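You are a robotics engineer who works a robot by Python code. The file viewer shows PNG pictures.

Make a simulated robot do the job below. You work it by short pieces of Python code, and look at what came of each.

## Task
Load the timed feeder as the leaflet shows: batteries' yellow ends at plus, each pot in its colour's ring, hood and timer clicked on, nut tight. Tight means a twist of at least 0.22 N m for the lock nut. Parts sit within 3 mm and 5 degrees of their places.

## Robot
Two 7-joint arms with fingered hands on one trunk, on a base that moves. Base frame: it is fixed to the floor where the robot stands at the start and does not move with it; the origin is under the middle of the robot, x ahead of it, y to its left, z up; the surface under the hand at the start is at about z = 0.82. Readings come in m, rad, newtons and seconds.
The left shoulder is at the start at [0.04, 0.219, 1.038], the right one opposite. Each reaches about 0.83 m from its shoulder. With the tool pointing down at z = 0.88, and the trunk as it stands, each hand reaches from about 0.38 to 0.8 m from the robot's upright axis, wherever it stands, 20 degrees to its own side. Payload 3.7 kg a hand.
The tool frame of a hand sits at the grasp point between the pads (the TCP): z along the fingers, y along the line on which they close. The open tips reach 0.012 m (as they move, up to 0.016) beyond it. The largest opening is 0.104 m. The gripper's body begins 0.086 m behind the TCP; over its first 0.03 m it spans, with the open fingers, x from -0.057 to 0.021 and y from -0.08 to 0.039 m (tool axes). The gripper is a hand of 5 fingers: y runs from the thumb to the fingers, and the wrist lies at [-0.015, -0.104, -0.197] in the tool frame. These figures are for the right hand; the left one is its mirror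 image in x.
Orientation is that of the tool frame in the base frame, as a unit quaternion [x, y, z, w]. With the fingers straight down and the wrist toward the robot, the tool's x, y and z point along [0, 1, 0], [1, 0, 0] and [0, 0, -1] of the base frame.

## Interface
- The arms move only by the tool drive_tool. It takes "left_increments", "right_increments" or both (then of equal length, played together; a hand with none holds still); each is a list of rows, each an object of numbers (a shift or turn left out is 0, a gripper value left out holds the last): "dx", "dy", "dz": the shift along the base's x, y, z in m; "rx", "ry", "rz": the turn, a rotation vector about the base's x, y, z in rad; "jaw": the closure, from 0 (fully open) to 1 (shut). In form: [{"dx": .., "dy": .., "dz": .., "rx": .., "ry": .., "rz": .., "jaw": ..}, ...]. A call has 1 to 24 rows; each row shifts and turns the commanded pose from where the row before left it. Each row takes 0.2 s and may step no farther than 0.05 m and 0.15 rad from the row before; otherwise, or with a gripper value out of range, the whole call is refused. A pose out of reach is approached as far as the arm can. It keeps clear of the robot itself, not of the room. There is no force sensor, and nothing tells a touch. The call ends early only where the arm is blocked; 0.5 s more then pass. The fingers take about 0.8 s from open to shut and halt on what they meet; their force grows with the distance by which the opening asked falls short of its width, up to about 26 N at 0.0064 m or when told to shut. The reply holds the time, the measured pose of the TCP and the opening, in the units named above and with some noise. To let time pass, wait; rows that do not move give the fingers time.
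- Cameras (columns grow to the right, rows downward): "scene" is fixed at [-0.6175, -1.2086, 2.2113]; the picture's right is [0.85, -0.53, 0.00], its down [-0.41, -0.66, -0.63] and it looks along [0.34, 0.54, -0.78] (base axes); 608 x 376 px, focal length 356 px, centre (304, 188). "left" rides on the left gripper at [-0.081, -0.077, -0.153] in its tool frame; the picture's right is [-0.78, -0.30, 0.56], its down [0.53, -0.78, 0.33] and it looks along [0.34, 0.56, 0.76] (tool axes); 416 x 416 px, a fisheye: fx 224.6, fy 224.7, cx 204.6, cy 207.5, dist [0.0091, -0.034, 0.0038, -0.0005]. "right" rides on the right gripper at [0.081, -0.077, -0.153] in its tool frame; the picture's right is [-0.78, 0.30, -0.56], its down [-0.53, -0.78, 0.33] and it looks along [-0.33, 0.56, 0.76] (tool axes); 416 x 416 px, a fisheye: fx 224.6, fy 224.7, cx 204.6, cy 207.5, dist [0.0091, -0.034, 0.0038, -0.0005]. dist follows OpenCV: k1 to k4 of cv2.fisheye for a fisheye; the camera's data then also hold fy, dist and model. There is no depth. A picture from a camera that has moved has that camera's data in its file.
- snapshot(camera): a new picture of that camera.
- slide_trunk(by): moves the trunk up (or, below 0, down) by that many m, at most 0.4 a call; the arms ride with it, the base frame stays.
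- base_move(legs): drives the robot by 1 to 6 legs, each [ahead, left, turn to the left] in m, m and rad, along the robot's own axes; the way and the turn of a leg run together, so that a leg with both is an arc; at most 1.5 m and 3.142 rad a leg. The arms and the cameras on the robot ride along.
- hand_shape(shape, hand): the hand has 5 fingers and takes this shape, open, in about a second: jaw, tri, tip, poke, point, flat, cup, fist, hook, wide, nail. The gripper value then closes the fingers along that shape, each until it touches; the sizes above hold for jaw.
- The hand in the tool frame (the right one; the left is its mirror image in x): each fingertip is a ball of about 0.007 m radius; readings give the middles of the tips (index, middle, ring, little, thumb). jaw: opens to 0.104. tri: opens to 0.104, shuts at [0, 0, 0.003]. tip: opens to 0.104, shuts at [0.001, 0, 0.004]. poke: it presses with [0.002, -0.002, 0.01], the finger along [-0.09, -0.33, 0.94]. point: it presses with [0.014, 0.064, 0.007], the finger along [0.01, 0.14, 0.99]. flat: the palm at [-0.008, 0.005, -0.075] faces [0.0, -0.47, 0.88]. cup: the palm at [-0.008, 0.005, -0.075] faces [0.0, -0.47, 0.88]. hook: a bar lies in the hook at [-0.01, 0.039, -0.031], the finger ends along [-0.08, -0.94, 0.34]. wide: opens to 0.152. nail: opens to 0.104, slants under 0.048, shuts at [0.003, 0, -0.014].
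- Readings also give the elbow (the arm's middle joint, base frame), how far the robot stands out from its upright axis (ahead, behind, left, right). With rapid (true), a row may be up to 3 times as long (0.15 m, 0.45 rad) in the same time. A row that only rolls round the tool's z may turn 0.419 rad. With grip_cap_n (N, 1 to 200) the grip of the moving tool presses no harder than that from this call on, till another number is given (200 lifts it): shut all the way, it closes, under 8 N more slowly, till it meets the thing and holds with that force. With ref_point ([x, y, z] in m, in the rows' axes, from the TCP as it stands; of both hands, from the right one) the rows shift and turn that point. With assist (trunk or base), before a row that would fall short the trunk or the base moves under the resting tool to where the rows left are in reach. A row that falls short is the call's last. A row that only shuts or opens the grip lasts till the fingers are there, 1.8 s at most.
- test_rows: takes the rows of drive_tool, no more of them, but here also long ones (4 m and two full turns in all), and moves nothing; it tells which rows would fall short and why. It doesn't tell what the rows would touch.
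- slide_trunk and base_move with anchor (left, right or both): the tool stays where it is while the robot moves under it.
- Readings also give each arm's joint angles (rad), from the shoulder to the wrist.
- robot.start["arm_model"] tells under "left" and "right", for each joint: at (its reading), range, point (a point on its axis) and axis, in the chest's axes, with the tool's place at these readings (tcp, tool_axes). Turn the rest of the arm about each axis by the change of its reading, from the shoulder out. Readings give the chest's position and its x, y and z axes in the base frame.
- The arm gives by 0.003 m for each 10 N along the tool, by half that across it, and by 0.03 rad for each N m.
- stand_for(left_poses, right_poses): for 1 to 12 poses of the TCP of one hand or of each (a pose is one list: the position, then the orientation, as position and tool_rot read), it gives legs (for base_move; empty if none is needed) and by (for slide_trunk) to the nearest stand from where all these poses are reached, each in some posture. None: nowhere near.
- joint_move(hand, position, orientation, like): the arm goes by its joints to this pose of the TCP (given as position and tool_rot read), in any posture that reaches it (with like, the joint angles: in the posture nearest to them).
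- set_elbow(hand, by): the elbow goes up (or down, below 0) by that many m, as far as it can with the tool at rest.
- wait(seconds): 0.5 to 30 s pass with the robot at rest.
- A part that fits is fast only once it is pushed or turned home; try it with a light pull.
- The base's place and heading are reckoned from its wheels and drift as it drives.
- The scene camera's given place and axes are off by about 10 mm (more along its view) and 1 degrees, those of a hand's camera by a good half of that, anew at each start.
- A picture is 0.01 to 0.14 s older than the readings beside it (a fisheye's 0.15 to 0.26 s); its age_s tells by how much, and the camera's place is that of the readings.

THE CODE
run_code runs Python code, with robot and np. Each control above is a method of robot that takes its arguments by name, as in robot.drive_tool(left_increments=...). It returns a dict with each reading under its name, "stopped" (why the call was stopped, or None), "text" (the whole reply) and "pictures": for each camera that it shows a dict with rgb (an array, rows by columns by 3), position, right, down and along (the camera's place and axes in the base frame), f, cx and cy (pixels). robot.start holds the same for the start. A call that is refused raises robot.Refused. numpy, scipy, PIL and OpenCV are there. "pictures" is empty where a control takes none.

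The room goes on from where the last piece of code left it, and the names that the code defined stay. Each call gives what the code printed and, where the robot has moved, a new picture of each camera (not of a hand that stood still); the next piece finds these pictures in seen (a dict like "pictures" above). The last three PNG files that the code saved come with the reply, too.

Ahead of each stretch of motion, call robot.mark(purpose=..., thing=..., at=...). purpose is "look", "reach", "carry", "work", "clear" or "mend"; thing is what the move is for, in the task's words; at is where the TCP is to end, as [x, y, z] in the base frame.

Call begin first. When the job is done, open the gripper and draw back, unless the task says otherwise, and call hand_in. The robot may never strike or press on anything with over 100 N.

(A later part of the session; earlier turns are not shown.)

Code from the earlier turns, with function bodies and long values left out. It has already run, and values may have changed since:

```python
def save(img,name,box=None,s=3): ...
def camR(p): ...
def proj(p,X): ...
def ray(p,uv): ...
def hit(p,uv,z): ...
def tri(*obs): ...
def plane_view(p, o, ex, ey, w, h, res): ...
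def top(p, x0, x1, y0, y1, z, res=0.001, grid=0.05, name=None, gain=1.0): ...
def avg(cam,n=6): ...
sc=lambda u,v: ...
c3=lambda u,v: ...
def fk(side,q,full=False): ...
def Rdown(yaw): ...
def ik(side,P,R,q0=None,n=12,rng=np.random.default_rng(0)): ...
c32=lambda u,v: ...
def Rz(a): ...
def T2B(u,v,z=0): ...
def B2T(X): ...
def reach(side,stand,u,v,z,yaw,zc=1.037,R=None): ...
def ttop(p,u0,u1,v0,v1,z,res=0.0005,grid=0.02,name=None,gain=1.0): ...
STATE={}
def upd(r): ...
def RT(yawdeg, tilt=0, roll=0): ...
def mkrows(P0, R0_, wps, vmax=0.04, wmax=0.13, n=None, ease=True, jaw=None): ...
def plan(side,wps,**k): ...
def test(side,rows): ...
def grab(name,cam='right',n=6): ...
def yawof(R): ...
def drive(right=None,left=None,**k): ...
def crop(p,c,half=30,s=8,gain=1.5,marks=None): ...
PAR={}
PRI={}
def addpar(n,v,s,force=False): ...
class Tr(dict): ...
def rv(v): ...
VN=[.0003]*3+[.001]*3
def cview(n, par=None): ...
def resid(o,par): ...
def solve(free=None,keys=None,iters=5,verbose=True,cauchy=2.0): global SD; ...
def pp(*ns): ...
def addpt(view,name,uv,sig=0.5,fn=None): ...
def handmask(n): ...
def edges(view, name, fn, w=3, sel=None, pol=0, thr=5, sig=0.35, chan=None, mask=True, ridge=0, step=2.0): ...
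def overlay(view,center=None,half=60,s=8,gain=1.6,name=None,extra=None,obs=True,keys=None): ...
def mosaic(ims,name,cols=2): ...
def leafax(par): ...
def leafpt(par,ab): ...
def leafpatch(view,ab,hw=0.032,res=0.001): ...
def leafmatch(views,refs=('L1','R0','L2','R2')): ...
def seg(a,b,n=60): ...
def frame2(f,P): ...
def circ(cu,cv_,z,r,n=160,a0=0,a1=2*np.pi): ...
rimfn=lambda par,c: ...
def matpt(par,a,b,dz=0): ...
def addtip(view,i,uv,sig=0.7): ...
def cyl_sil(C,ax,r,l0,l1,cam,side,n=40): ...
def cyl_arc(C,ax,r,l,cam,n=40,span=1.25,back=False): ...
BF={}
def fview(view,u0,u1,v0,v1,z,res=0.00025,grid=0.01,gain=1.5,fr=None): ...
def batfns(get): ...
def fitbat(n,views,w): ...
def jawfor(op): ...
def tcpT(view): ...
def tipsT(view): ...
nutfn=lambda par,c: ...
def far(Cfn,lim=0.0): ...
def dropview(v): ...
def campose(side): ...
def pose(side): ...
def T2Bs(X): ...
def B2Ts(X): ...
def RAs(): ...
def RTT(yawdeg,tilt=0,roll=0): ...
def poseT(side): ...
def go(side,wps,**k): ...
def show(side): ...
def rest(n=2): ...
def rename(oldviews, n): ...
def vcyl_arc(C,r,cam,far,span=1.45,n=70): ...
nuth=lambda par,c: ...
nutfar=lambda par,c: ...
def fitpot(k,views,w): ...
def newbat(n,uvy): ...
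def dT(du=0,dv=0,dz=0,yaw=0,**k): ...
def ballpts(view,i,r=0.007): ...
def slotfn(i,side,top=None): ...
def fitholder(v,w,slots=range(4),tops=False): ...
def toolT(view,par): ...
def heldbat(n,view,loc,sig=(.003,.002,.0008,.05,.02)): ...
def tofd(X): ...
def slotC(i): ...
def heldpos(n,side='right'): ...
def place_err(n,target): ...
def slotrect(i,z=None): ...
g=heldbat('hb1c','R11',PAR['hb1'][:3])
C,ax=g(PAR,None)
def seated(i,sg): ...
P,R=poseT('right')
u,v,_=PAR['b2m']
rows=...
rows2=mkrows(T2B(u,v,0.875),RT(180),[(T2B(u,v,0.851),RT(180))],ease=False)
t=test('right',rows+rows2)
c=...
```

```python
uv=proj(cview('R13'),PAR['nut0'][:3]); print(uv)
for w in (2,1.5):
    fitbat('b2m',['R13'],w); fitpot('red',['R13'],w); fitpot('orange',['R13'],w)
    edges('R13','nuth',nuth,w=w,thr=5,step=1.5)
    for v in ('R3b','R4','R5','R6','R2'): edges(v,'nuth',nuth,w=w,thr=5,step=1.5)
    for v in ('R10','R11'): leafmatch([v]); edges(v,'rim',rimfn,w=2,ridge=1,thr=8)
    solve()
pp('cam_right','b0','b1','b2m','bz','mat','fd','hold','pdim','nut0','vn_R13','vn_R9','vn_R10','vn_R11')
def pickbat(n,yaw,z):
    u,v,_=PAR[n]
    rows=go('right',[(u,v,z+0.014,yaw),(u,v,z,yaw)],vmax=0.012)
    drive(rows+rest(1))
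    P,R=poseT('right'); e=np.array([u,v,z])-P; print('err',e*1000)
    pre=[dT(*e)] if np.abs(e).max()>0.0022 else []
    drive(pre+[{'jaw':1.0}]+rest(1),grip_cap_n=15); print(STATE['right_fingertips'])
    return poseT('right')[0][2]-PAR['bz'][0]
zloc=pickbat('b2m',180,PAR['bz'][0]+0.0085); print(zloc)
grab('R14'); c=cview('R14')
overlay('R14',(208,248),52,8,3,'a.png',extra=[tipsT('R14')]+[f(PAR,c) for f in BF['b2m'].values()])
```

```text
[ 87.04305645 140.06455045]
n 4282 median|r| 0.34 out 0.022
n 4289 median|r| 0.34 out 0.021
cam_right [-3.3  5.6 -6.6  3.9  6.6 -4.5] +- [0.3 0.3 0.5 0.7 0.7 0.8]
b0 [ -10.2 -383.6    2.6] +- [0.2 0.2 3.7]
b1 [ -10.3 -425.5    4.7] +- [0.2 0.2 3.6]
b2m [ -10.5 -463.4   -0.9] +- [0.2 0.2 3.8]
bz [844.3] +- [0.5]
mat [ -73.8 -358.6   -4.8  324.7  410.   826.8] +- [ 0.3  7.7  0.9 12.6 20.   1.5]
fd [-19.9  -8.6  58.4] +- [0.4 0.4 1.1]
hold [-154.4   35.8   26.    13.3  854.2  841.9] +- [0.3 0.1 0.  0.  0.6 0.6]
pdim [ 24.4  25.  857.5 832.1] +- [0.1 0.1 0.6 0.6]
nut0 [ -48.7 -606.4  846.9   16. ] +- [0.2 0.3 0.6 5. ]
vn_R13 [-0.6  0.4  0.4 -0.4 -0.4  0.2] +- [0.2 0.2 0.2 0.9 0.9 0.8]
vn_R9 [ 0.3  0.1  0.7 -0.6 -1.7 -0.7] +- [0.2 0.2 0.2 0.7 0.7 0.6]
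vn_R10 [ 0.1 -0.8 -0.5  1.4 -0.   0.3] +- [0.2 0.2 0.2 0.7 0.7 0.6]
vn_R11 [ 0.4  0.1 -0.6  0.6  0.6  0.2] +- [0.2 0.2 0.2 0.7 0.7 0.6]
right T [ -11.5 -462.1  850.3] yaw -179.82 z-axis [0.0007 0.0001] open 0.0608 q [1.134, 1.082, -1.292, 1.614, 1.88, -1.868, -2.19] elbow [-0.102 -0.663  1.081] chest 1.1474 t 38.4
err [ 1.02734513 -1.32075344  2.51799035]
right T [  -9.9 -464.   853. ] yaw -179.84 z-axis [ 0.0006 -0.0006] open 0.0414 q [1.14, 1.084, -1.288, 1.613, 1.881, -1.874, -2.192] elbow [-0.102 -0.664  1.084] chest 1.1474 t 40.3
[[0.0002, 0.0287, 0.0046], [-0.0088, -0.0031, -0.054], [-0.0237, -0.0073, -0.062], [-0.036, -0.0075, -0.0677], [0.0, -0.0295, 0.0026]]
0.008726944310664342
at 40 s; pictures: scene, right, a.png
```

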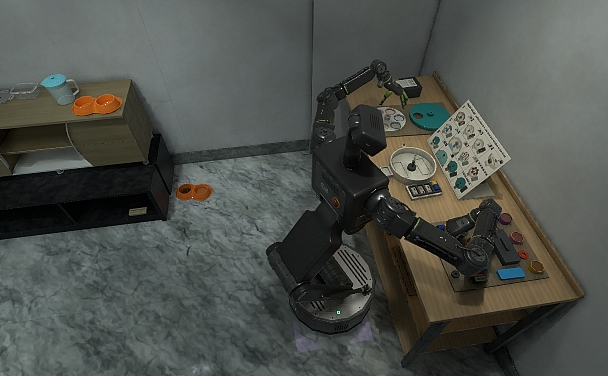

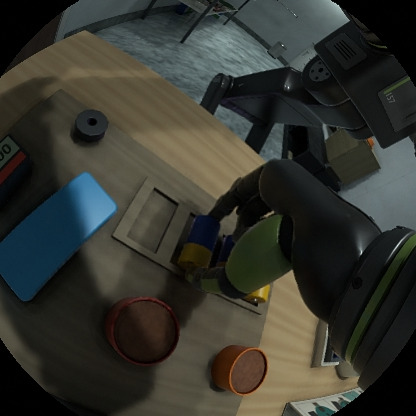

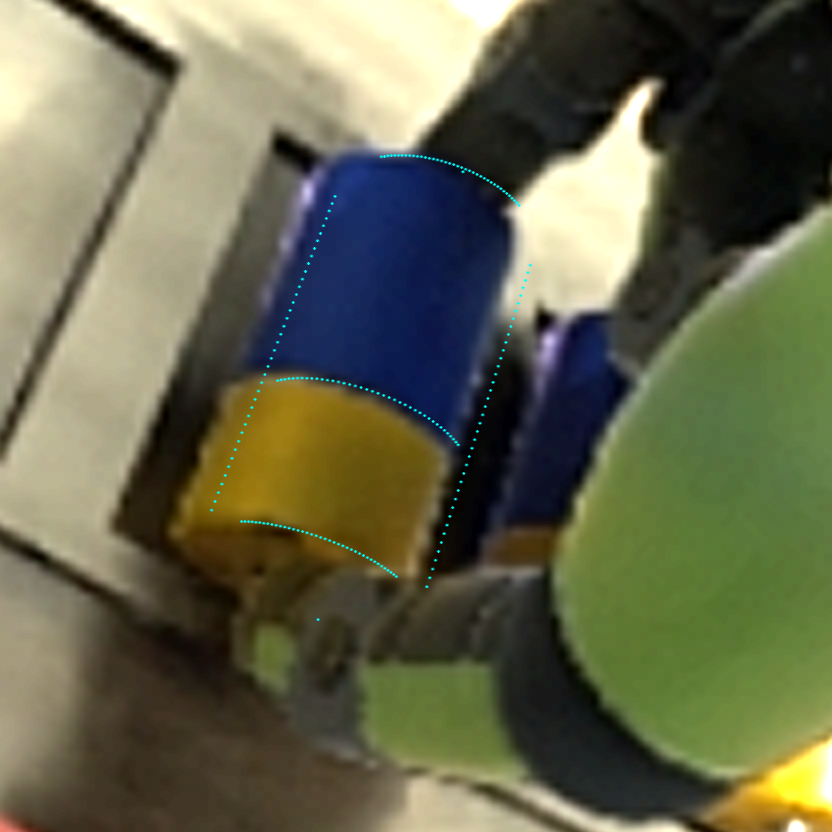

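```python
fy=np.degrees(PAR['fd'][2]); sC=slotC(1); P,R=poseT('right')
robot.mark(purpose="carry",thing="battery",at=list(T2B(sC[0],sC[1],0.87)))
rows=go('right',[(P[0],P[1],0.868,180),(P[0],P[1]+0.005,0.895,175),(0.0,-0.30,0.908,130,-3),(sC[0],sC[1]-0.015,0.902,95,-6),(sC[0],sC[1]+0.0015,0.884,90+fy,-6)],vmax=0.035)
rows=[dT(dz=0.005)]+mkrows(T2B(P[0],P[1],P[2]+0.005),RAs()@R,[(T2B(*w[:3]),RT(*w[3:])) for w in [(P[0],P[1],0.878,180),(P[0],P[1]+0.02,0.897,170),(0.0,-0.30,0.908,130,-3),(sC[0],sC[1]-0.015,0.902,95,-6),(sC[0],sC[1]+0.0015,0.884,90+fy,-6)]],vmax=0.035)
t=test('right',rows)
def heldbat(n,view,loc,sg=1,sig=(.003,.002,.0008,.05,.02)):
    addpar(n,list(loc)+[0,0],sig,force=True); cview(view)
    def get(par,c):
        P,R=toolT(view,par); h=par[n]; ax=np.array([h[3],1,h[4]]); return P+R@h[:3],sg*R@(ax/np.linalg.norm(ax))
    BF[n]=batfns(get)
    for w in (4,3,2,1.5):
        for k,f in BF[n].items():
            if k in('s1','s2'): edges(view,n+k,f,w=w,chan=[-1,0,1],thr=8,step=1.5,mask=False,sel=(np.arange(40)>6) if sg>0 else (np.arange(40)<33))
            elif k=='ring': edges(view,n+k,f,w=w,thr=5,step=1.5,mask=False)
            elif k==('ey' if sg>0 else 'eb') and w<3: edges(view,n+k,f,w=w,thr=5,step=1.5,mask=False)
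        solve(free=lambda m:m==n,verbose=False)
    pp(n); return get
def measure_slot(view,n,loc,sg,i,vis):
    grab(view); g=heldbat(n,view,loc,sg)
    for w in (2.5,1.5):
        fitholder(view,w,vis,tops=[2] if w<2 else False); edges(view,'rim',rimfn,w=2,ridge=1,thr=8)
        solve(free=lambda m:m in('vn_'+view,n),verbose=False)
    pp('vn_'+view); C,ax=g(PAR,None); e=C-slotC(i); ef=tofd(C)-tofd(slotC(i))
    print('battery - slot (feeder axes)',(ef*1000).round(1),'yaw',np.degrees(np.arctan2(ax[1]*sg,ax[0]*sg)-PAR['fd'][2])-90,'pitch',np.degrees(ax[2]*sg))
    print('tips',(tofd(tipsT(view)[[0,4]])*1000).round(1))
    overlay(view,(190,235),60,8,1.9,'a.png',extra=[tipsT(view),slotrect(i)])
    return e
if 'every row is in reach' in t['text']:
    drive(rows+rest(2)); print(STATE['right_fingertips'])
    e=measure_slot('R15','hb2',[0.001,-0.0005,zloc],-1,1,[2,3])
```

```text
16 every row is in reach
right fingertips at the last pose, as now bent (base frame): [[0.487, -0.549, 0.885], [0.483, -0.587, 0.939], [0.496, -0.597, 0.947], [0.506, -0.602, 0.953], [0.468, -0.604, 0.879]]
right T [   6.6 -158.5  885.4] yaw 93.02 z-axis [-0.0031  0.1076] open 0.041 q [1.225, 0.742, -1.346, 1.742, 1.553, -0.876, -0.353] elbow [-0.055 -0.57   1.069] chest 1.147 t 44.1
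[[-0.0009, 0.0288, 0.0044], [-0.009, -0.0015, -0.0591], [-0.0256, -0.004, -0.0665], [-0.0369, -0.0058, -0.0701], [-0.0008, -0.0305, 0.0028]]
hb2 [ 0.9 -0.9  9.1 -1.7  2.3] +- [0.3 0.4 0.6 6.5 8.9]
vn_R15 [ 0.6  0.8 -0.  -2.1  0.4 -0.1] +- [0.2 0.2 0.2 0.7 0.7 0.8]
battery - slot (feeder axes) [1.000e-01 2.400e+00 8.761e+02] yaw -0.49732138177991203 pitch 5.950941314671917
tips [[  18.8 -122.1  884.1]
 [  18.3 -181.2  879.3]]
at 44 s; pictures: scene, right, a.png
```

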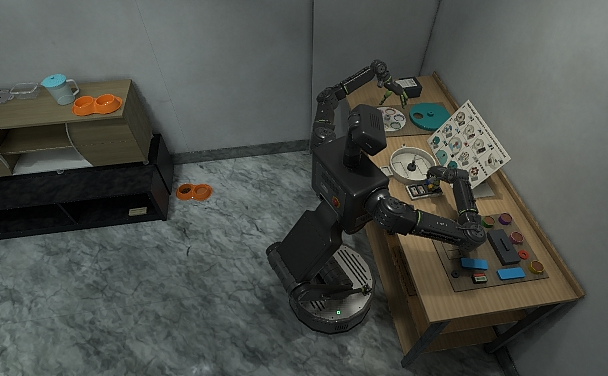

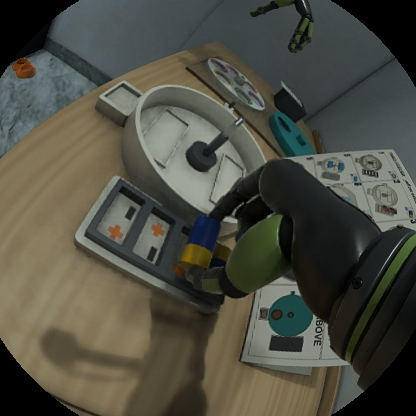

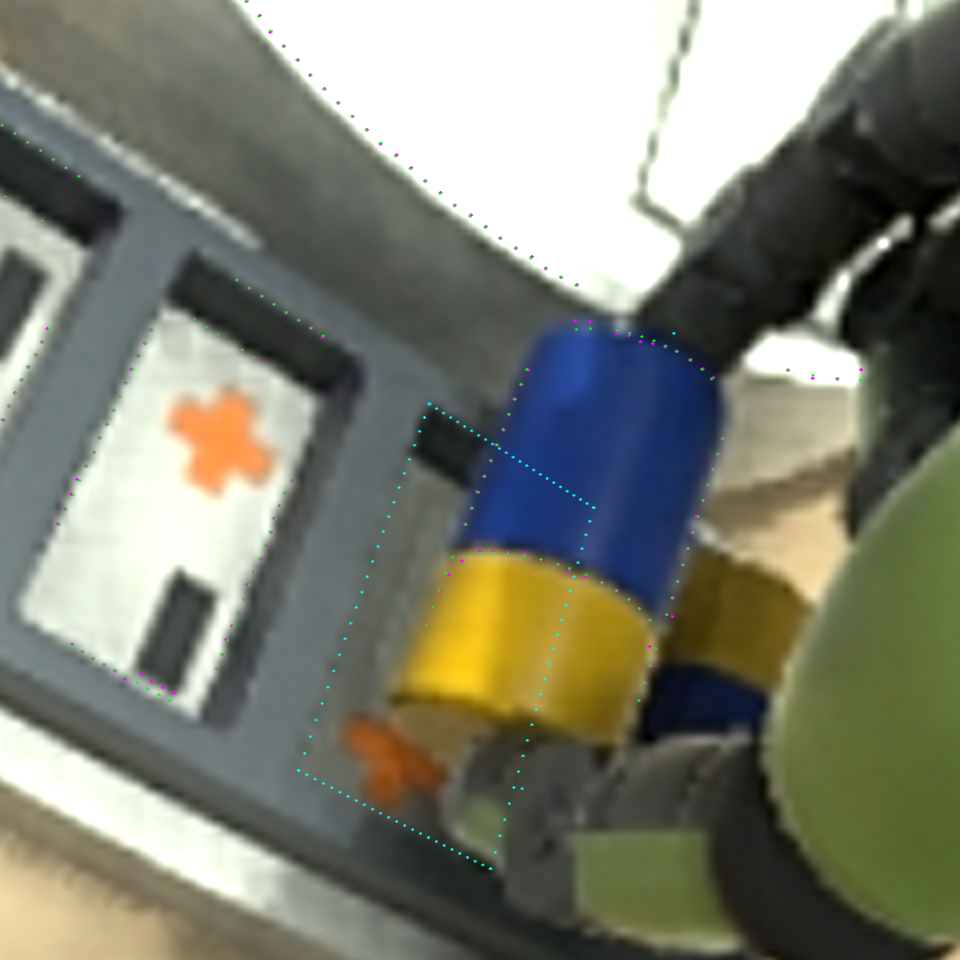

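```python
def fdvec(du,dv,dz=0): return rv([0,0,PAR['fd'][2]])@np.array([du,dv,dz])
def servo_down(view,n,target,z1):
    # target: centre of the held part; view: the picture whose correction applies
    off=(toolT(view,PAR)[0]+toolT(view,PAR)[1]@PAR[n][:3])-(tcpT(view)[0]+tcpT(view)[1]@PAR[n][:3])
    off=off*0.5
    e=target-(heldpos(n)+off); e[2]=z1-(heldpos(n)+off)[2]
    drive([dT(*e)]+rest(1))
    e=target-(heldpos(n)+off); print('after first step',(e*1000).round(1))
    drive([dT(e[0]*0.8,e[1]*0.8,e[2]*0.4),dT(0,0,e[2]*0.6)]+rest(2))
    e=target-(heldpos(n)+off); print('left',(e*1000).round(1))
tg=slotC(1)+fdvec(0,-0.0007); tg[2]=0.8605
servo_down('R15','hb2',tg,0.871)
e=measure_slot('R16','hb2b',PAR['hb2'][:3],-1,1,[2,3])
```

```text
right T [   8.  -162.1  880.3] yaw 93.08 z-axis [-0.0013  0.1071] open 0.041 q [1.213, 0.75, -1.346, 1.742, 1.553, -0.869, -0.367] elbow [-0.056 -0.571  1.063] chest 1.147 t 44.8
after first step [ -0.7   0.1 -10.6]
right T [   7.5 -161.8  870. ] yaw 93.15 z-axis [-0.0006  0.1073] open 0.041 q [1.192, 0.747, -1.351, 1.733, 1.543, -0.852, -0.379] elbow [-0.057 -0.57   1.061] chest 1.147 t 45.6
left [-0.3 -0.1 -0.3]
hb2b [  0.6  -0.1   9.9   1.8 -13.3] +- [0.3 0.4 0.6 7.2 9.1]
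vn_R16 [-0.2  0.3 -0.1 -1.  -1.   0.9] +- [0.2 0.1 0.2 0.7 0.7 0.8]
battery - slot (feeder axes) [-0.000e+00  2.000e-01  8.597e+02] yaw -0.14474446921958872 pitch 6.827245454994011
tips [[  19.5 -125.5  868.7]
 [  19.2 -184.6  863.9]]
at 46 s; pictures: scene, right, a.png
```

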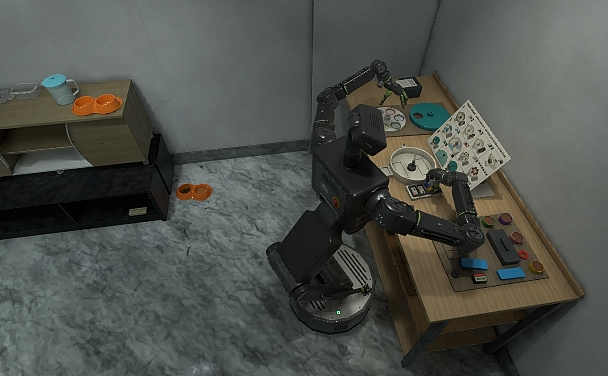

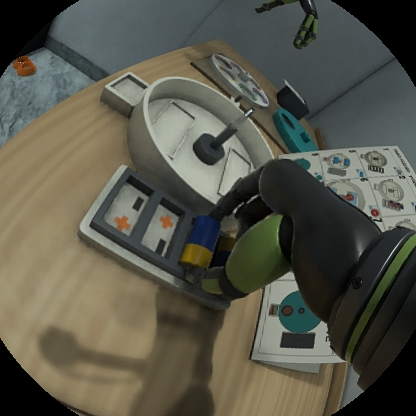

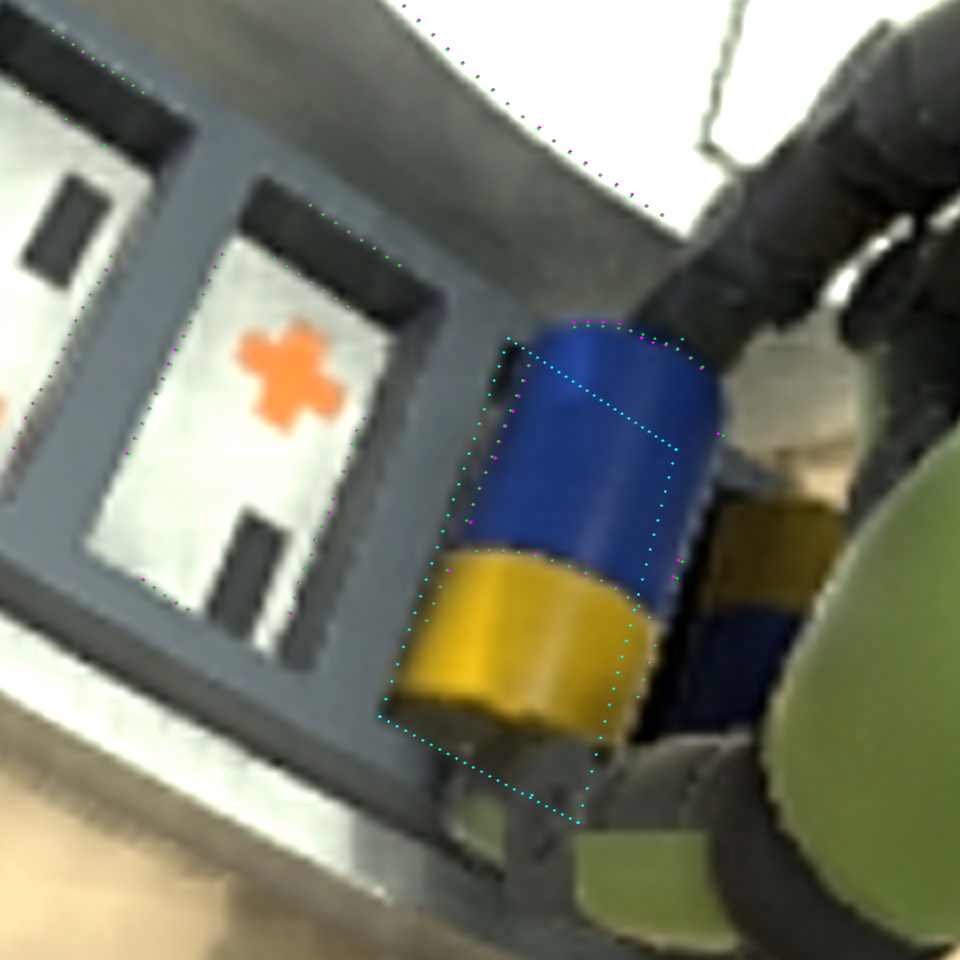

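```python
robot.mark(purpose="clear",thing="battery",at=list(T2B(0.0075,-0.162,0.90)))
drive([{'jaw':jawfor(0.051)}]+rest(2)); print(STATE['right_fingertips'])
grab('R17'); PAR['vn_R17']=PAR['vn_R16'].copy(); PRI['vn_R17']=(np.zeros(6),np.array(VN)); c=cview('R17')
overlay('R17',(195,235),55,8,2.2,'a.png',extra=[tipsT('R17'),slotrect(1)]+[f(PAR,c) for f in seated(1,-1).values()])
```

```text
right T [   7.5 -162.1  870.2] yaw 93.12 z-axis [-0.0008  0.1071] open 0.0519 q [1.192, 0.749, -1.351, 1.733, 1.543, -0.853, -0.379] elbow [-0.057 -0.57   1.061] chest 1.147 t 47.3
[[-0.0002, 0.0328, 0.0035], [-0.009, -0.0027, -0.0485], [-0.0255, -0.0078, -0.0559], [-0.0374, -0.0079, -0.0633], [0.0002, -0.0338, 0.0026]]
at 47 s; pictures: scene, right, a.png
```

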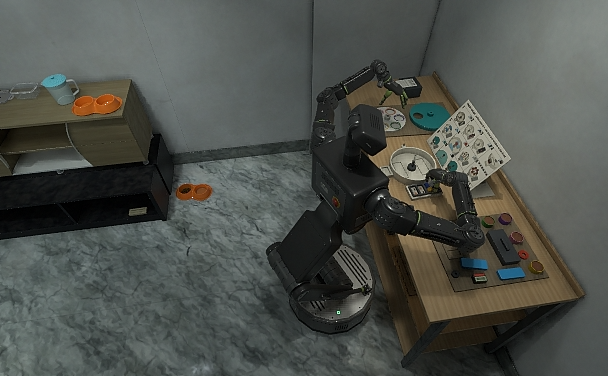

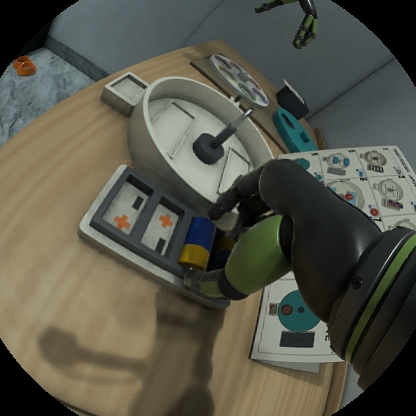

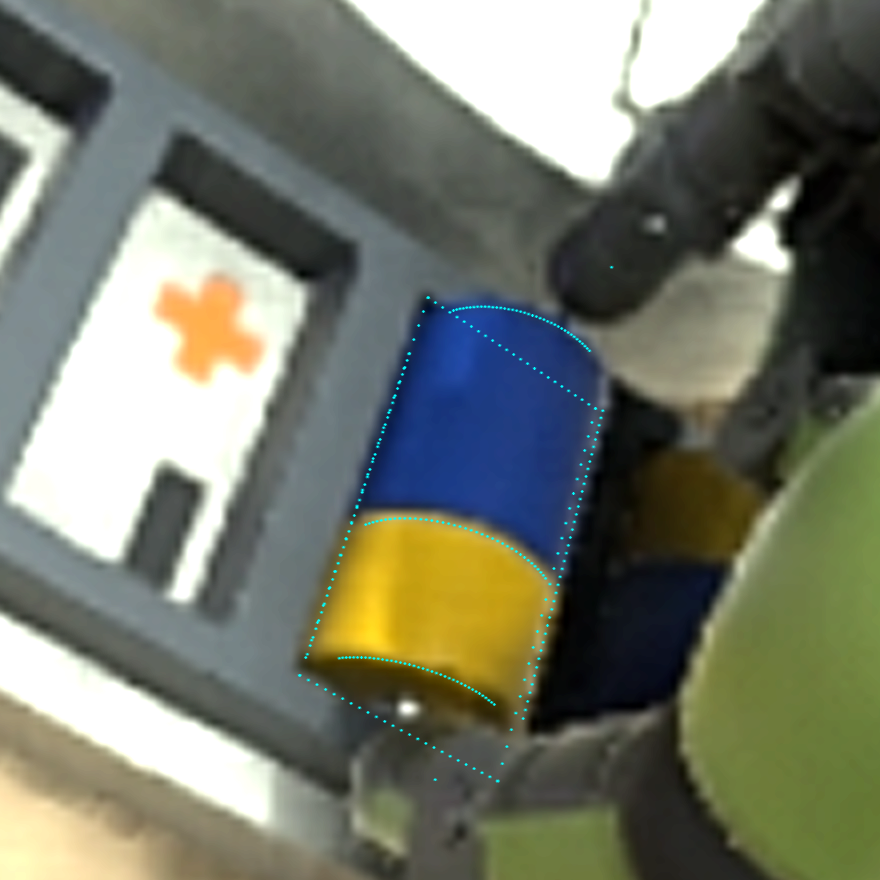

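```python
def goT(side,wps,first=None,**k):
    P,R=pose(side); rows=[]
    if first is not None:
        rows=[dT(*first)]; P=P+RAs()@np.array(first)
    W_=[(T2Bs(w[:3]),RAs()@(RTT(*w[3:]) if np.isscalar(w[3]) else w[3])) for w in wps]
    return rows+mkrows(P,R,W_,**k)
def safe(side,rows,**k):
    t=robot.test_rows(**{side+'_increments':rows})
    if 'every row is in reach' not in t['text']: print(t['text']); raise RuntimeError('not in reach')
    return drive(**{side:rows},**k)
P,R=poseT('right'); u,v,_=PAR['b1']
robot.mark(purpose="reach",thing="battery",at=list(T2B(u,v,0.853)))
rows=goT('right',[(P[0],P[1]-0.004,0.895,90,-5),(0.0,-0.30,0.905,45,-2),(u,v+0.01,0.895,4),(u,v,0.875,0)],first=(0,-0.0005,0.006),jaw={3:jawfor(0.062)})
safe('right',rows+rest(2)); grab('R18'); c=cview('R18')
newbat('b1m',PAR['b1'].copy())
for w in (3,2,1.5): fitbat('b1m',['R18'],w); fitbat('b0',['R18'],w); fitpot('orange',['R18'],w); solve(free=lambda n:n in('b1m','vn_R18'),verbose=False)
pp('b1m','vn_R18')
overlay('R18',(195,235),70,7,1.9,'b.png',extra=[tipsT('R18')])
if np.abs(PAR['b1m'][:2]-PAR['b1'][:2]).max()<0.002:
    zloc=pickbat('b1m',0,PAR['bz'][0]+0.0085); print(zloc)
    if 0.039<STATE['right_opening']<0.047:
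        sC=slotC(2); P,R=poseT('right')
        robot.mark(purpose="carry",thing="battery",at=list(T2B(sC[0],sC[1],0.87)))
        rows=goT('right',[(P[0],P[1],0.878,0),(P[0]-0.003,P[1]+0.02,0.897,10),(-0.025,-0.28,0.905,55,-3),(sC[0],sC[1]-0.015,0.898,88,-6),(sC[0],sC[1]-0.001,0.882,90+fy,-6)],first=(0,0,0.005),vmax=0.035)
        safe('right',rows+rest(2))
        e=measure_slot('R19','hb3',[0.0,-0.0005,zloc],1,2,[3])
```

```text
right T [  -9.3 -427.6  874.5] yaw 0.13 z-axis [-0.0041  0.0012] open 0.0623 q [0.997, 1.381, -1.311, 2.447, 0.618, -1.408, 1.548] elbow [-0.167 -0.729  1.112] chest 1.1499 t 51.3
b1m [ -10.4 -425.4    3.8] +- [0.1 0.1 5.6]
vn_R18 [-1.   0.1 -0.5  0.5 -1.8  0.9] +- [0.2 0.2 0.2 0.8 0.8 0.8]
right T [ -10.2 -423.2  853.2] yaw 0.17 z-axis [0.0063 0.0005] open 0.0623 q [0.944, 1.351, -1.344, 2.426, 0.527, -1.389, 1.585] elbow [-0.164 -0.727  1.103] chest 1.1499 t 52.6
err [-0.19694531 -2.22225777 -0.47249196]
right T [  -9.5 -426.6  851.1] yaw 0.15 z-axis [0.0048 0.0002] open 0.043 q [0.939, 1.36, -1.346, 2.423, 0.524, -1.377, 1.583] elbow [-0.163 -0.727  1.104] chest 1.1499 t 54.5
[[-0.0008, 0.0279, 0.0042], [-0.0082, -0.0035, -0.0544], [-0.024, -0.0064, -0.0611], [-0.0358, -0.0072, -0.0673], [0.0001, -0.0311, 0.0027]]
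0.006781444747195109
right T [ -30.9 -164.8  883.7] yaw 93.16 z-axis [-0.0078  0.1016] open 0.0418 q [1.229, 0.78, -1.393, 1.887, 1.463, -0.843, -0.208] elbow [-0.055 -0.579  1.071] chest 1.1471 t 58.3
hb3 [-0.5 -1.9  7.1 15.3  8.2] +- [ 0.3  0.4  0.6  7.9 11.4]
vn_R19 [ 0.8 -0.4  1.1 -1.1  0.7  0.7] +- [0.2 0.2 0.2 0.7 0.7 0.8]
battery - slot (feeder axes) [-7.000e-01 -1.100e+00  8.763e+02] yaw 0.6123701255456808 pitch 5.359752125504569
tips [[ -19.2 -127.2  882.3]
 [ -18.3 -186.   877.5]]
at 58 s; pictures: scene, right, b.png, a.png
```

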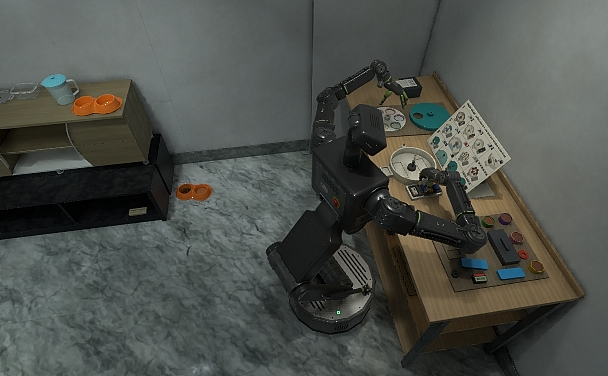

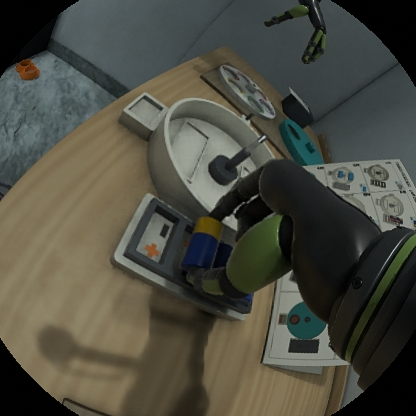

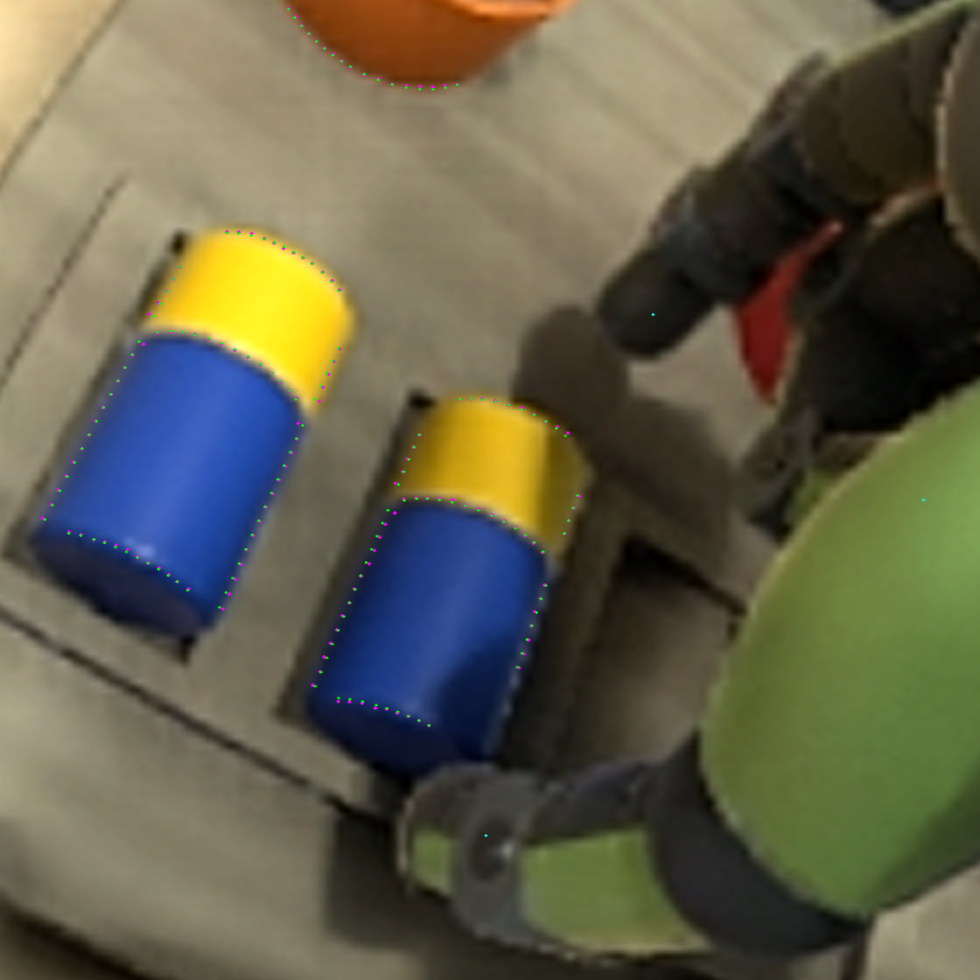

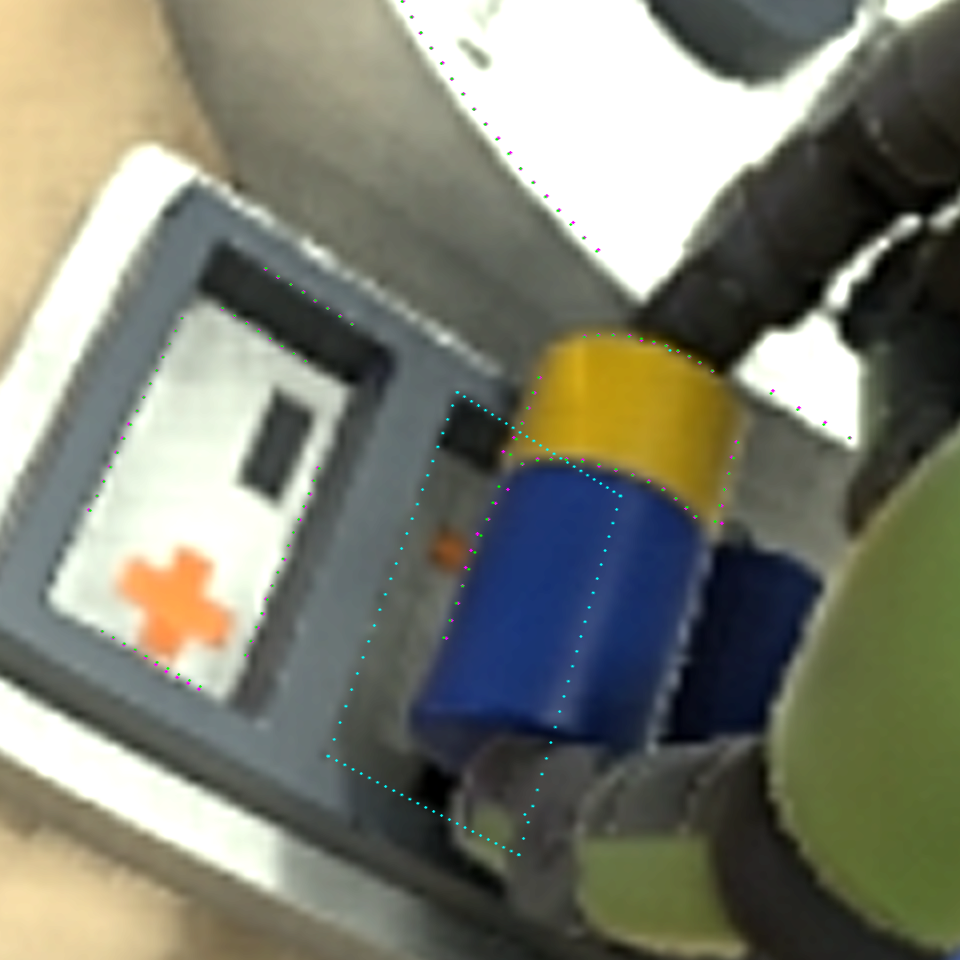

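```python
tg=slotC(2)+fdvec(0,-0.0005); tg[2]=0.8618
servo_down('R19','hb3',tg,0.871)
e=measure_slot('R20','hb3b',PAR['hb3'][:3],1,2,[3])
if np.abs(e[:2]).max()<0.0022:
    robot.mark(purpose="clear",thing="battery",at=list(T2B(-0.03,-0.165,0.90)))
    drive([{'jaw':jawfor(0.051)}]+rest(2))
    grab('R21'); PAR['vn_R21']=PAR['vn_R20'].copy(); PRI['vn_R21']=(np.zeros(6),np.array(VN)); c=cview('R21')
    overlay('R21',(195,235),55,8,2.2,'a.png',extra=[tipsT('R21'),slotrect(2)]+[f(PAR,c) for f in seated(2,1).values()])
```

```text
right T [ -28.2 -162.   877.3] yaw 92.97 z-axis [-0.0072  0.1031] open 0.0425 q [1.218, 0.771, -1.396, 1.874, 1.454, -0.834, -0.213] elbow [-0.058 -0.577  1.069] chest 1.1471 t 59.0
after first step [-1.5 -1.6 -8.2]
right T [ -29.  -162.6  870.2] yaw 92.96 z-axis [-0.0082  0.1021] open 0.0425 q [1.203, 0.775, -1.4, 1.873, 1.445, -0.822, -0.22] elbow [-0.059 -0.578  1.062] chest 1.1471 t 59.9
left [-0.8 -1.1 -1.1]
hb3b [-0.3 -1.4  7.4 -6.4  6.2] +- [ 0.3  0.4  0.7  7.6 11.2]
vn_R20 [-0.6  0.8 -0.5 -0.2 -0.7  0.3] +- [0.2 0.2 0.2 0.7 0.7 0.8]
battery - slot (feeder axes) [-1.000e-01 -7.000e-01  8.622e+02] yaw -0.7630230937586759 pitch 5.487799320703709
tips [[ -17.  -125.1  868.8]
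 [ -17.5 -183.7  863.9]]
right T [ -29.1 -162.5  870.6] yaw 92.95 z-axis [-0.0083  0.1024] open 0.0514 q [1.204, 0.775, -1.4, 1.873, 1.445, -0.822, -0.22] elbow [-0.059 -0.578  1.062] chest 1.1471 t 61.4
at 61 s; pictures: scene, right, a.png
```

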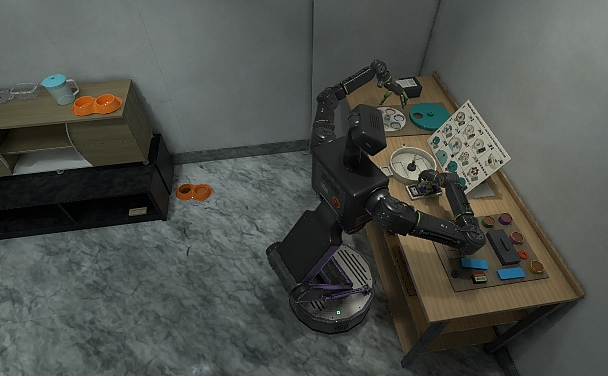

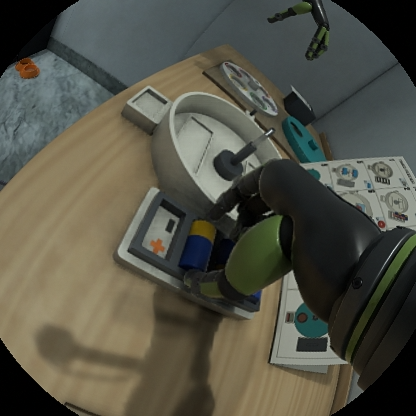

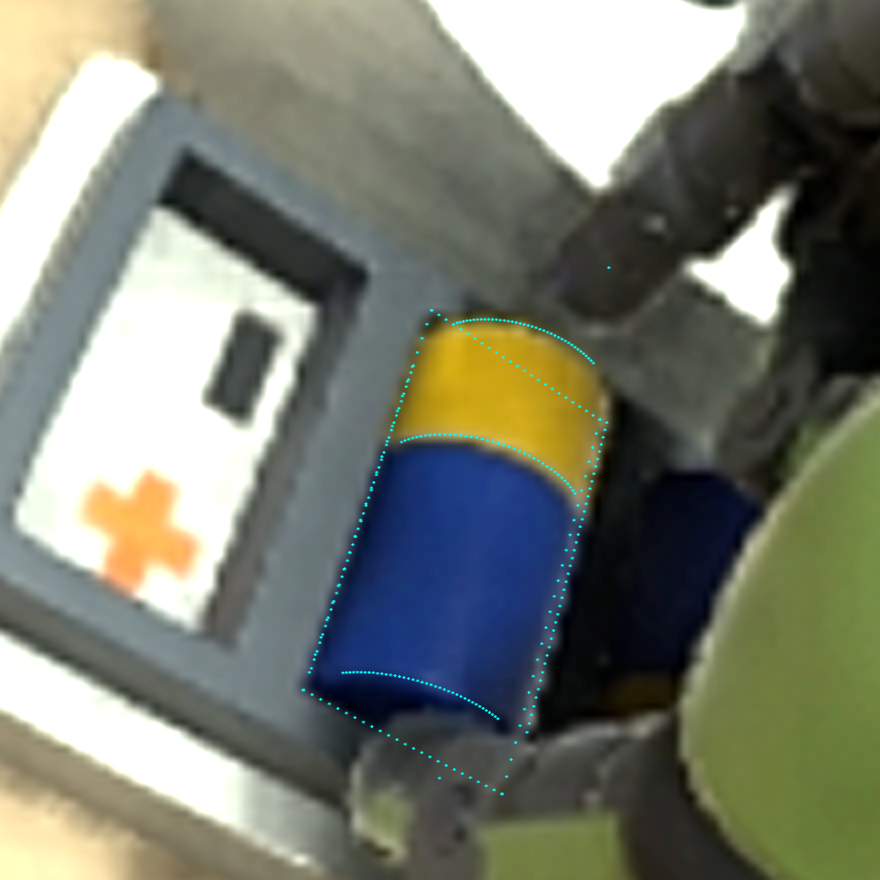

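```python
addpar('hout',[0.0745,0.0315,0.842],[.004,.004,.005])  # frame half sizes, plinth top
addpar('plin',[0.0795,0.039],.004)
def houtfn(side,what):
    def f(par,c):
        h=par['hold']; o=par['hout']; n=np.array([(1,0),(-1,0),(0,1),(0,-1)][side],float)
        d=par['plin'] if what=='plin' else o[:2]
        mid=np.array([n[0]*d[0],h[0]+n[1]*d[1],o[2]]); t=np.array([abs(n[1])*d[0]*0.85,abs(n[0])*d[1]*0.7,0])
        nw=rv([0,0,par['fd'][2]])@np.r_[n,0]
        if what=='frame' and (c['position']-frame2(par['fd'],mid))@nw<0: mid[2]=h[4]
        return frame2(par['fd'],seg(mid-t,mid+t,90))
    return f
def fitouter(v,w):
    for s in (1,3): edges(v,'hout%d'%s,houtfn(s,'frame'),w=w,thr=14,step=2)
for w in (2.5,1.5):
    for v in ('R9','R10','R11','R15','R16','R19','R20','L1','R1','R2'): fitouter(v,w)
    solve()
pp('cam_right','fd','hold','hout')
overlay('R19',(180,245),80,6,1.5,'b.png')
P,R=poseT('right'); u,v,_=PAR['b0']
robot.mark(purpose="reach",thing="battery",at=list(T2B(u,v,0.853)))
rows=goT('right',[(P[0],P[1]-0.004,0.895,96,-5),(-0.02,-0.28,0.905,135,-2),(u,v+0.008,0.895,176),(u,v,0.875,180)],first=(0,-0.0005,0.006),jaw={3:jawfor(0.062)})
safe('right',rows+rest(2)); grab('R22'); c=cview('R22')
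newbat('b0m',PAR['b0'].copy())
for w in (3,2,1.5): fitbat('b0m',['R22'],w); fitpot('red',['R22'],w); fitpot('orange',['R22'],w); edges('R22','nuth',nuth,w=w,thr=5,step=1.5); solve(free=lambda n:n in('b0m','vn_R22'),verbose=False)
pp('b0','b0m','vn_R22')
if np.abs(PAR['b0m'][:2]-PAR['b0'][:2]).max()<0.002:
    zloc=pickbat('b0m',180,PAR['bz'][0]+0.009); print(zloc)
    if 0.039<STATE['right_opening']<0.047:
        sC=slotC(3); P,R=poseT('right')
        robot.mark(purpose="carry",thing="battery",at=list(T2B(sC[0],sC[1],0.87)))
        rows=goT('right',[(P[0],P[1],0.878,180),(P[0]-0.005,P[1]+0.02,0.895,170),(-0.045,-0.27,0.902,130),(sC[0],sC[1]-0.015,0.896,97),(sC[0],sC[1]+0.001,0.881,90+fy)],first=(0,0,0.005),vmax=0.035)
        safe('right',rows+rest(2))
        def measure_slot(view,n,loc,sg,i,vis):
            grab(view); g=heldbat(n,view,loc,sg)
            for w in (2.5,1.5):
                fitouter(view,w); edges(view,'rim',rimfn,w=2,ridge=1,thr=8); leafmatch([view])
                solve(free=lambda m:m in('vn_'+view,n),verbose=False)
            pp('vn_'+view); C,ax=g(PAR,None); e=C-slotC(i); ef=tofd(C)-tofd(slotC(i))
            print('battery - slot (feeder axes)',(ef*1000).round(1).tolist(),'yaw',np.degrees(np.arctan2(ax[1]*sg,ax[0]*sg)-PAR['fd'][2])-90,'pitch',np.degrees(ax[2]*sg))
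            print('tips',(tofd(tipsT(view)[[0,4]])*1000).round(1))
            overlay(view,(190,235),60,8,1.9,'a.png',extra=[tipsT(view),slotrect(i)])
            return e
        e=measure_slot('R23','hb4',[0.0,-0.0005,zloc],-1,3,[])
```

```text
n 5911 median|r| 0.33 out 0.021
n 5916 median|r| 0.33 out 0.021
cam_right [-2.9  5.7 -7.2  4.6  5.5 -4.8] +- [0.3 0.2 0.4 0.7 0.6 0.7]
fd [-20.4  -8.4  59.7] +- [0.3 0.4 0.9]
hold [-154.6   35.9   26.    13.4  854.7  842.4] +- [0.2 0.  0.  0.  0.5 0.5]
hout [ 73.6  31.9 842.4] +- [0.1 0.1 0.5]
right T [ -12.4 -387.5  875. ] yaw -179.53 z-axis [-0.0045  0.006 ] open 0.0597 q [1.255, 0.916, -1.353, 1.593, 1.957, -1.852, -2.03] elbow [-0.071 -0.615  1.085] chest 1.1452 t 65.0
b0 [ -10.4 -383.9    2.5] +- 
b0m [ -10.6 -384.7   -2.8] +- [0.1 0.2 7.8]
vn_R22 [ 0.5 -0.2 -0.3 -2.2  1.2 -0.4] +- [0.2 0.2 0.1 0.7 0.8 0.6]
right T [  -9.5 -383.5  851.4] yaw 179.92 z-axis [ 0.0004 -0.0066] open 0.0597 q [1.222, 0.89, -1.365, 1.56, 1.918, -1.822, -2.044] elbow [-0.07  -0.61   1.075] chest 1.1452 t 66.2
err [-1.07992039 -1.26886633  2.69491115]
right T [ -10.  -385.7  855.8] yaw 179.93 z-axis [ 0.0011 -0.0079] open 0.0428 q [1.225, 0.899, -1.361, 1.573, 1.922, -1.826, -2.037] elbow [-0.072 -0.612  1.079] chest 1.1452 t 68.0
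[[-0.0018, 0.0273, 0.0042], [-0.0081, -0.0045, -0.0539], [-0.0233, -0.007, -0.0618], [-0.0357, -0.0081, -0.0678], [-0.0007, -0.0309, 0.0033]]
0.010648570248784406
right T [ -66.5 -162.9  880.1] yaw 92.93 z-axis [ 0.0031 -0.0056] open 0.0422 q [1.258, 0.726, -1.428, 1.984, 1.323, -0.958, 0.005] elbow [-0.053 -0.562  1.077] chest 1.1506 t 71.6
hb4 [-1.6 -1.1 10.9 -2.4 11.4] +- [0.3 0.4 0.6 7.  8.8]
vn_R23 [ 0.5 -0.  -0.1  0.   0.5  1.2] +- [0.2 0.2 0.2 0.7 0.6 0.6]
battery - slot (feeder axes) [0.5, 2.1, 869.5] yaw -0.6931069198058424 pitch -0.9451437891402275
tips [[ -53.2 -124.2  875.7]
 [ -53.  -181.8  877.2]]
at 72 s; pictures: scene, right, b.png, a.png
```

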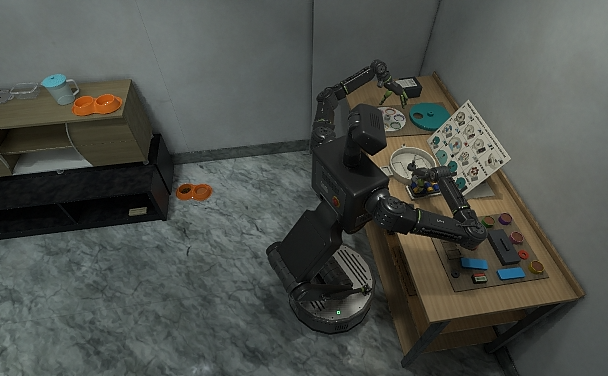

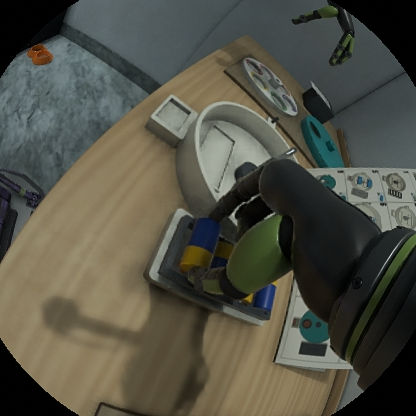

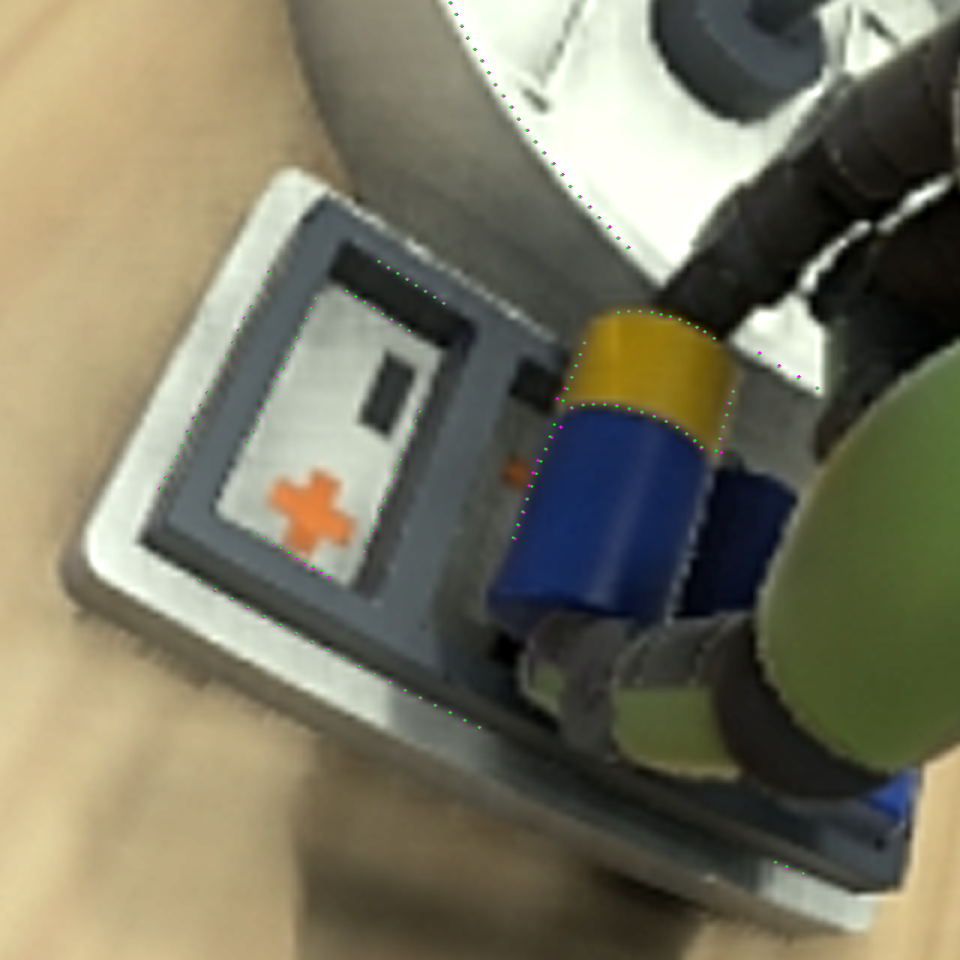

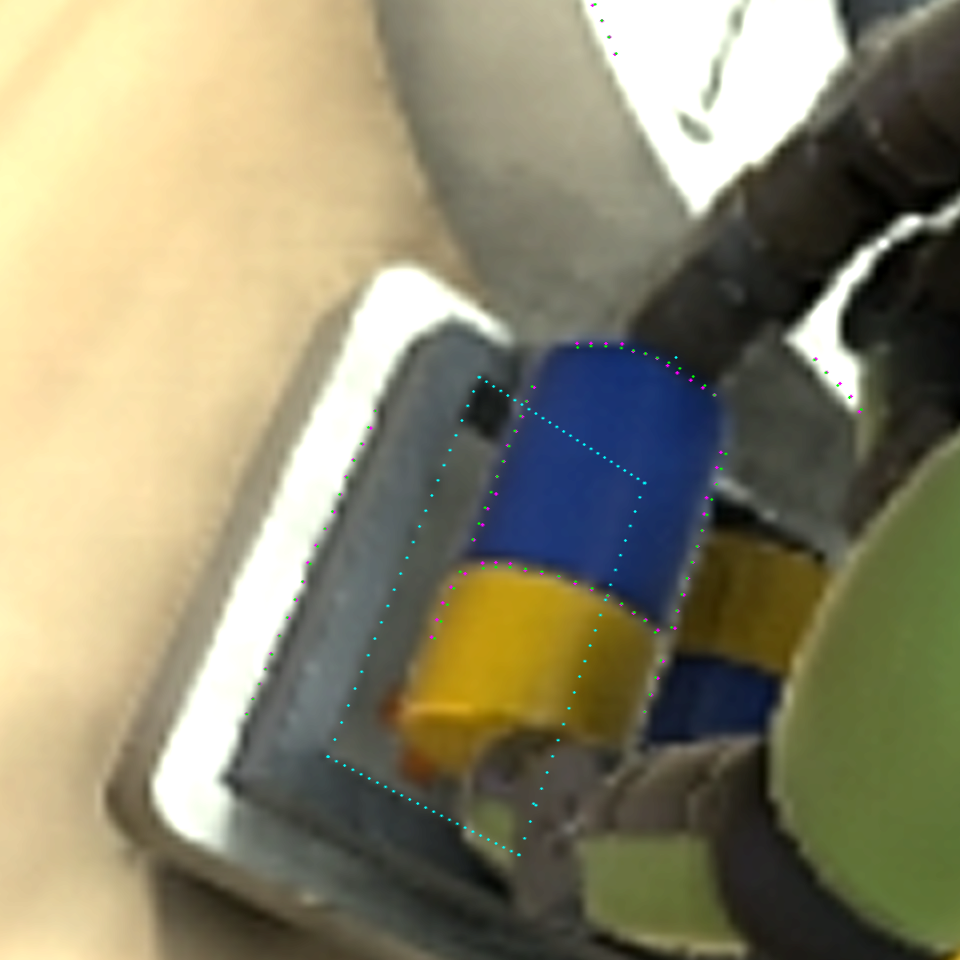

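```python
tg=slotC(3); tg[2]=0.8582
servo_down('R23','hb4',tg,0.869)
e=measure_slot('R24','hb4b',PAR['hb4'][:3],-1,3,[])
if np.abs(e[:2]).max()<0.0022:
    robot.mark(purpose="clear",thing="battery",at=list(T2B(-0.066,-0.165,0.90)))
    drive([{'jaw':jawfor(0.053)}]+rest(2))
    grab('R25'); PAR['vn_R25']=PAR['vn_R24'].copy(); PRI['vn_R25']=(np.zeros(6),np.array(VN)); c=cview('R25')
    overlay('R25',(195,235),55,8,2.2,'a.png',extra=[tipsT('R25'),slotrect(3)]+[f(PAR,c) for f in seated(3,-1).values()])
```

```text
right T [ -66.6 -165.3  880.7] yaw 93.07 z-axis [ 0.0022 -0.0044] open 0.0422 q [1.257, 0.733, -1.428, 1.991, 1.325, -0.958, 0.002] elbow [-0.054 -0.565  1.076] chest 1.1506 t 72.1
after first step [ -0.2   0.4 -11.8]
right T [ -66.6 -164.4  869.2] yaw 93.02 z-axis [ 0.0044 -0.0035] open 0.042 q [1.234, 0.728, -1.438, 1.979, 1.3, -0.941, -0.003] elbow [-0.053 -0.563  1.069] chest 1.1506 t 73.0
left [-0.1 -0.6 -0.2]
hb4b [ -1.4  -0.9  11.1 -18.3  10.4] +- [ 0.3  0.4  0.7 10.   9.5]
vn_R24 [-0.  -0.2  0.2  0.1 -0.7  0.7] +- [0.2 0.2 0.2 0.7 0.6 0.6]
battery - slot (feeder axes) [-0.4, 0.9, 857.8] yaw -1.469641438995808 pitch -0.7970711661319076
tips [[ -53.4 -125.7  864.9]
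 [ -55.1 -183.6  867.1]]
right T [ -66.9 -164.1  868.6] yaw 93.01 z-axis [ 0.004  -0.0036] open 0.053 q [1.232, 0.726, -1.438, 1.979, 1.3, -0.939, -0.003] elbow [-0.05  -0.561  1.07 ] chest 1.1506 t 74.7
at 75 s; pictures: scene, right, a.png
```

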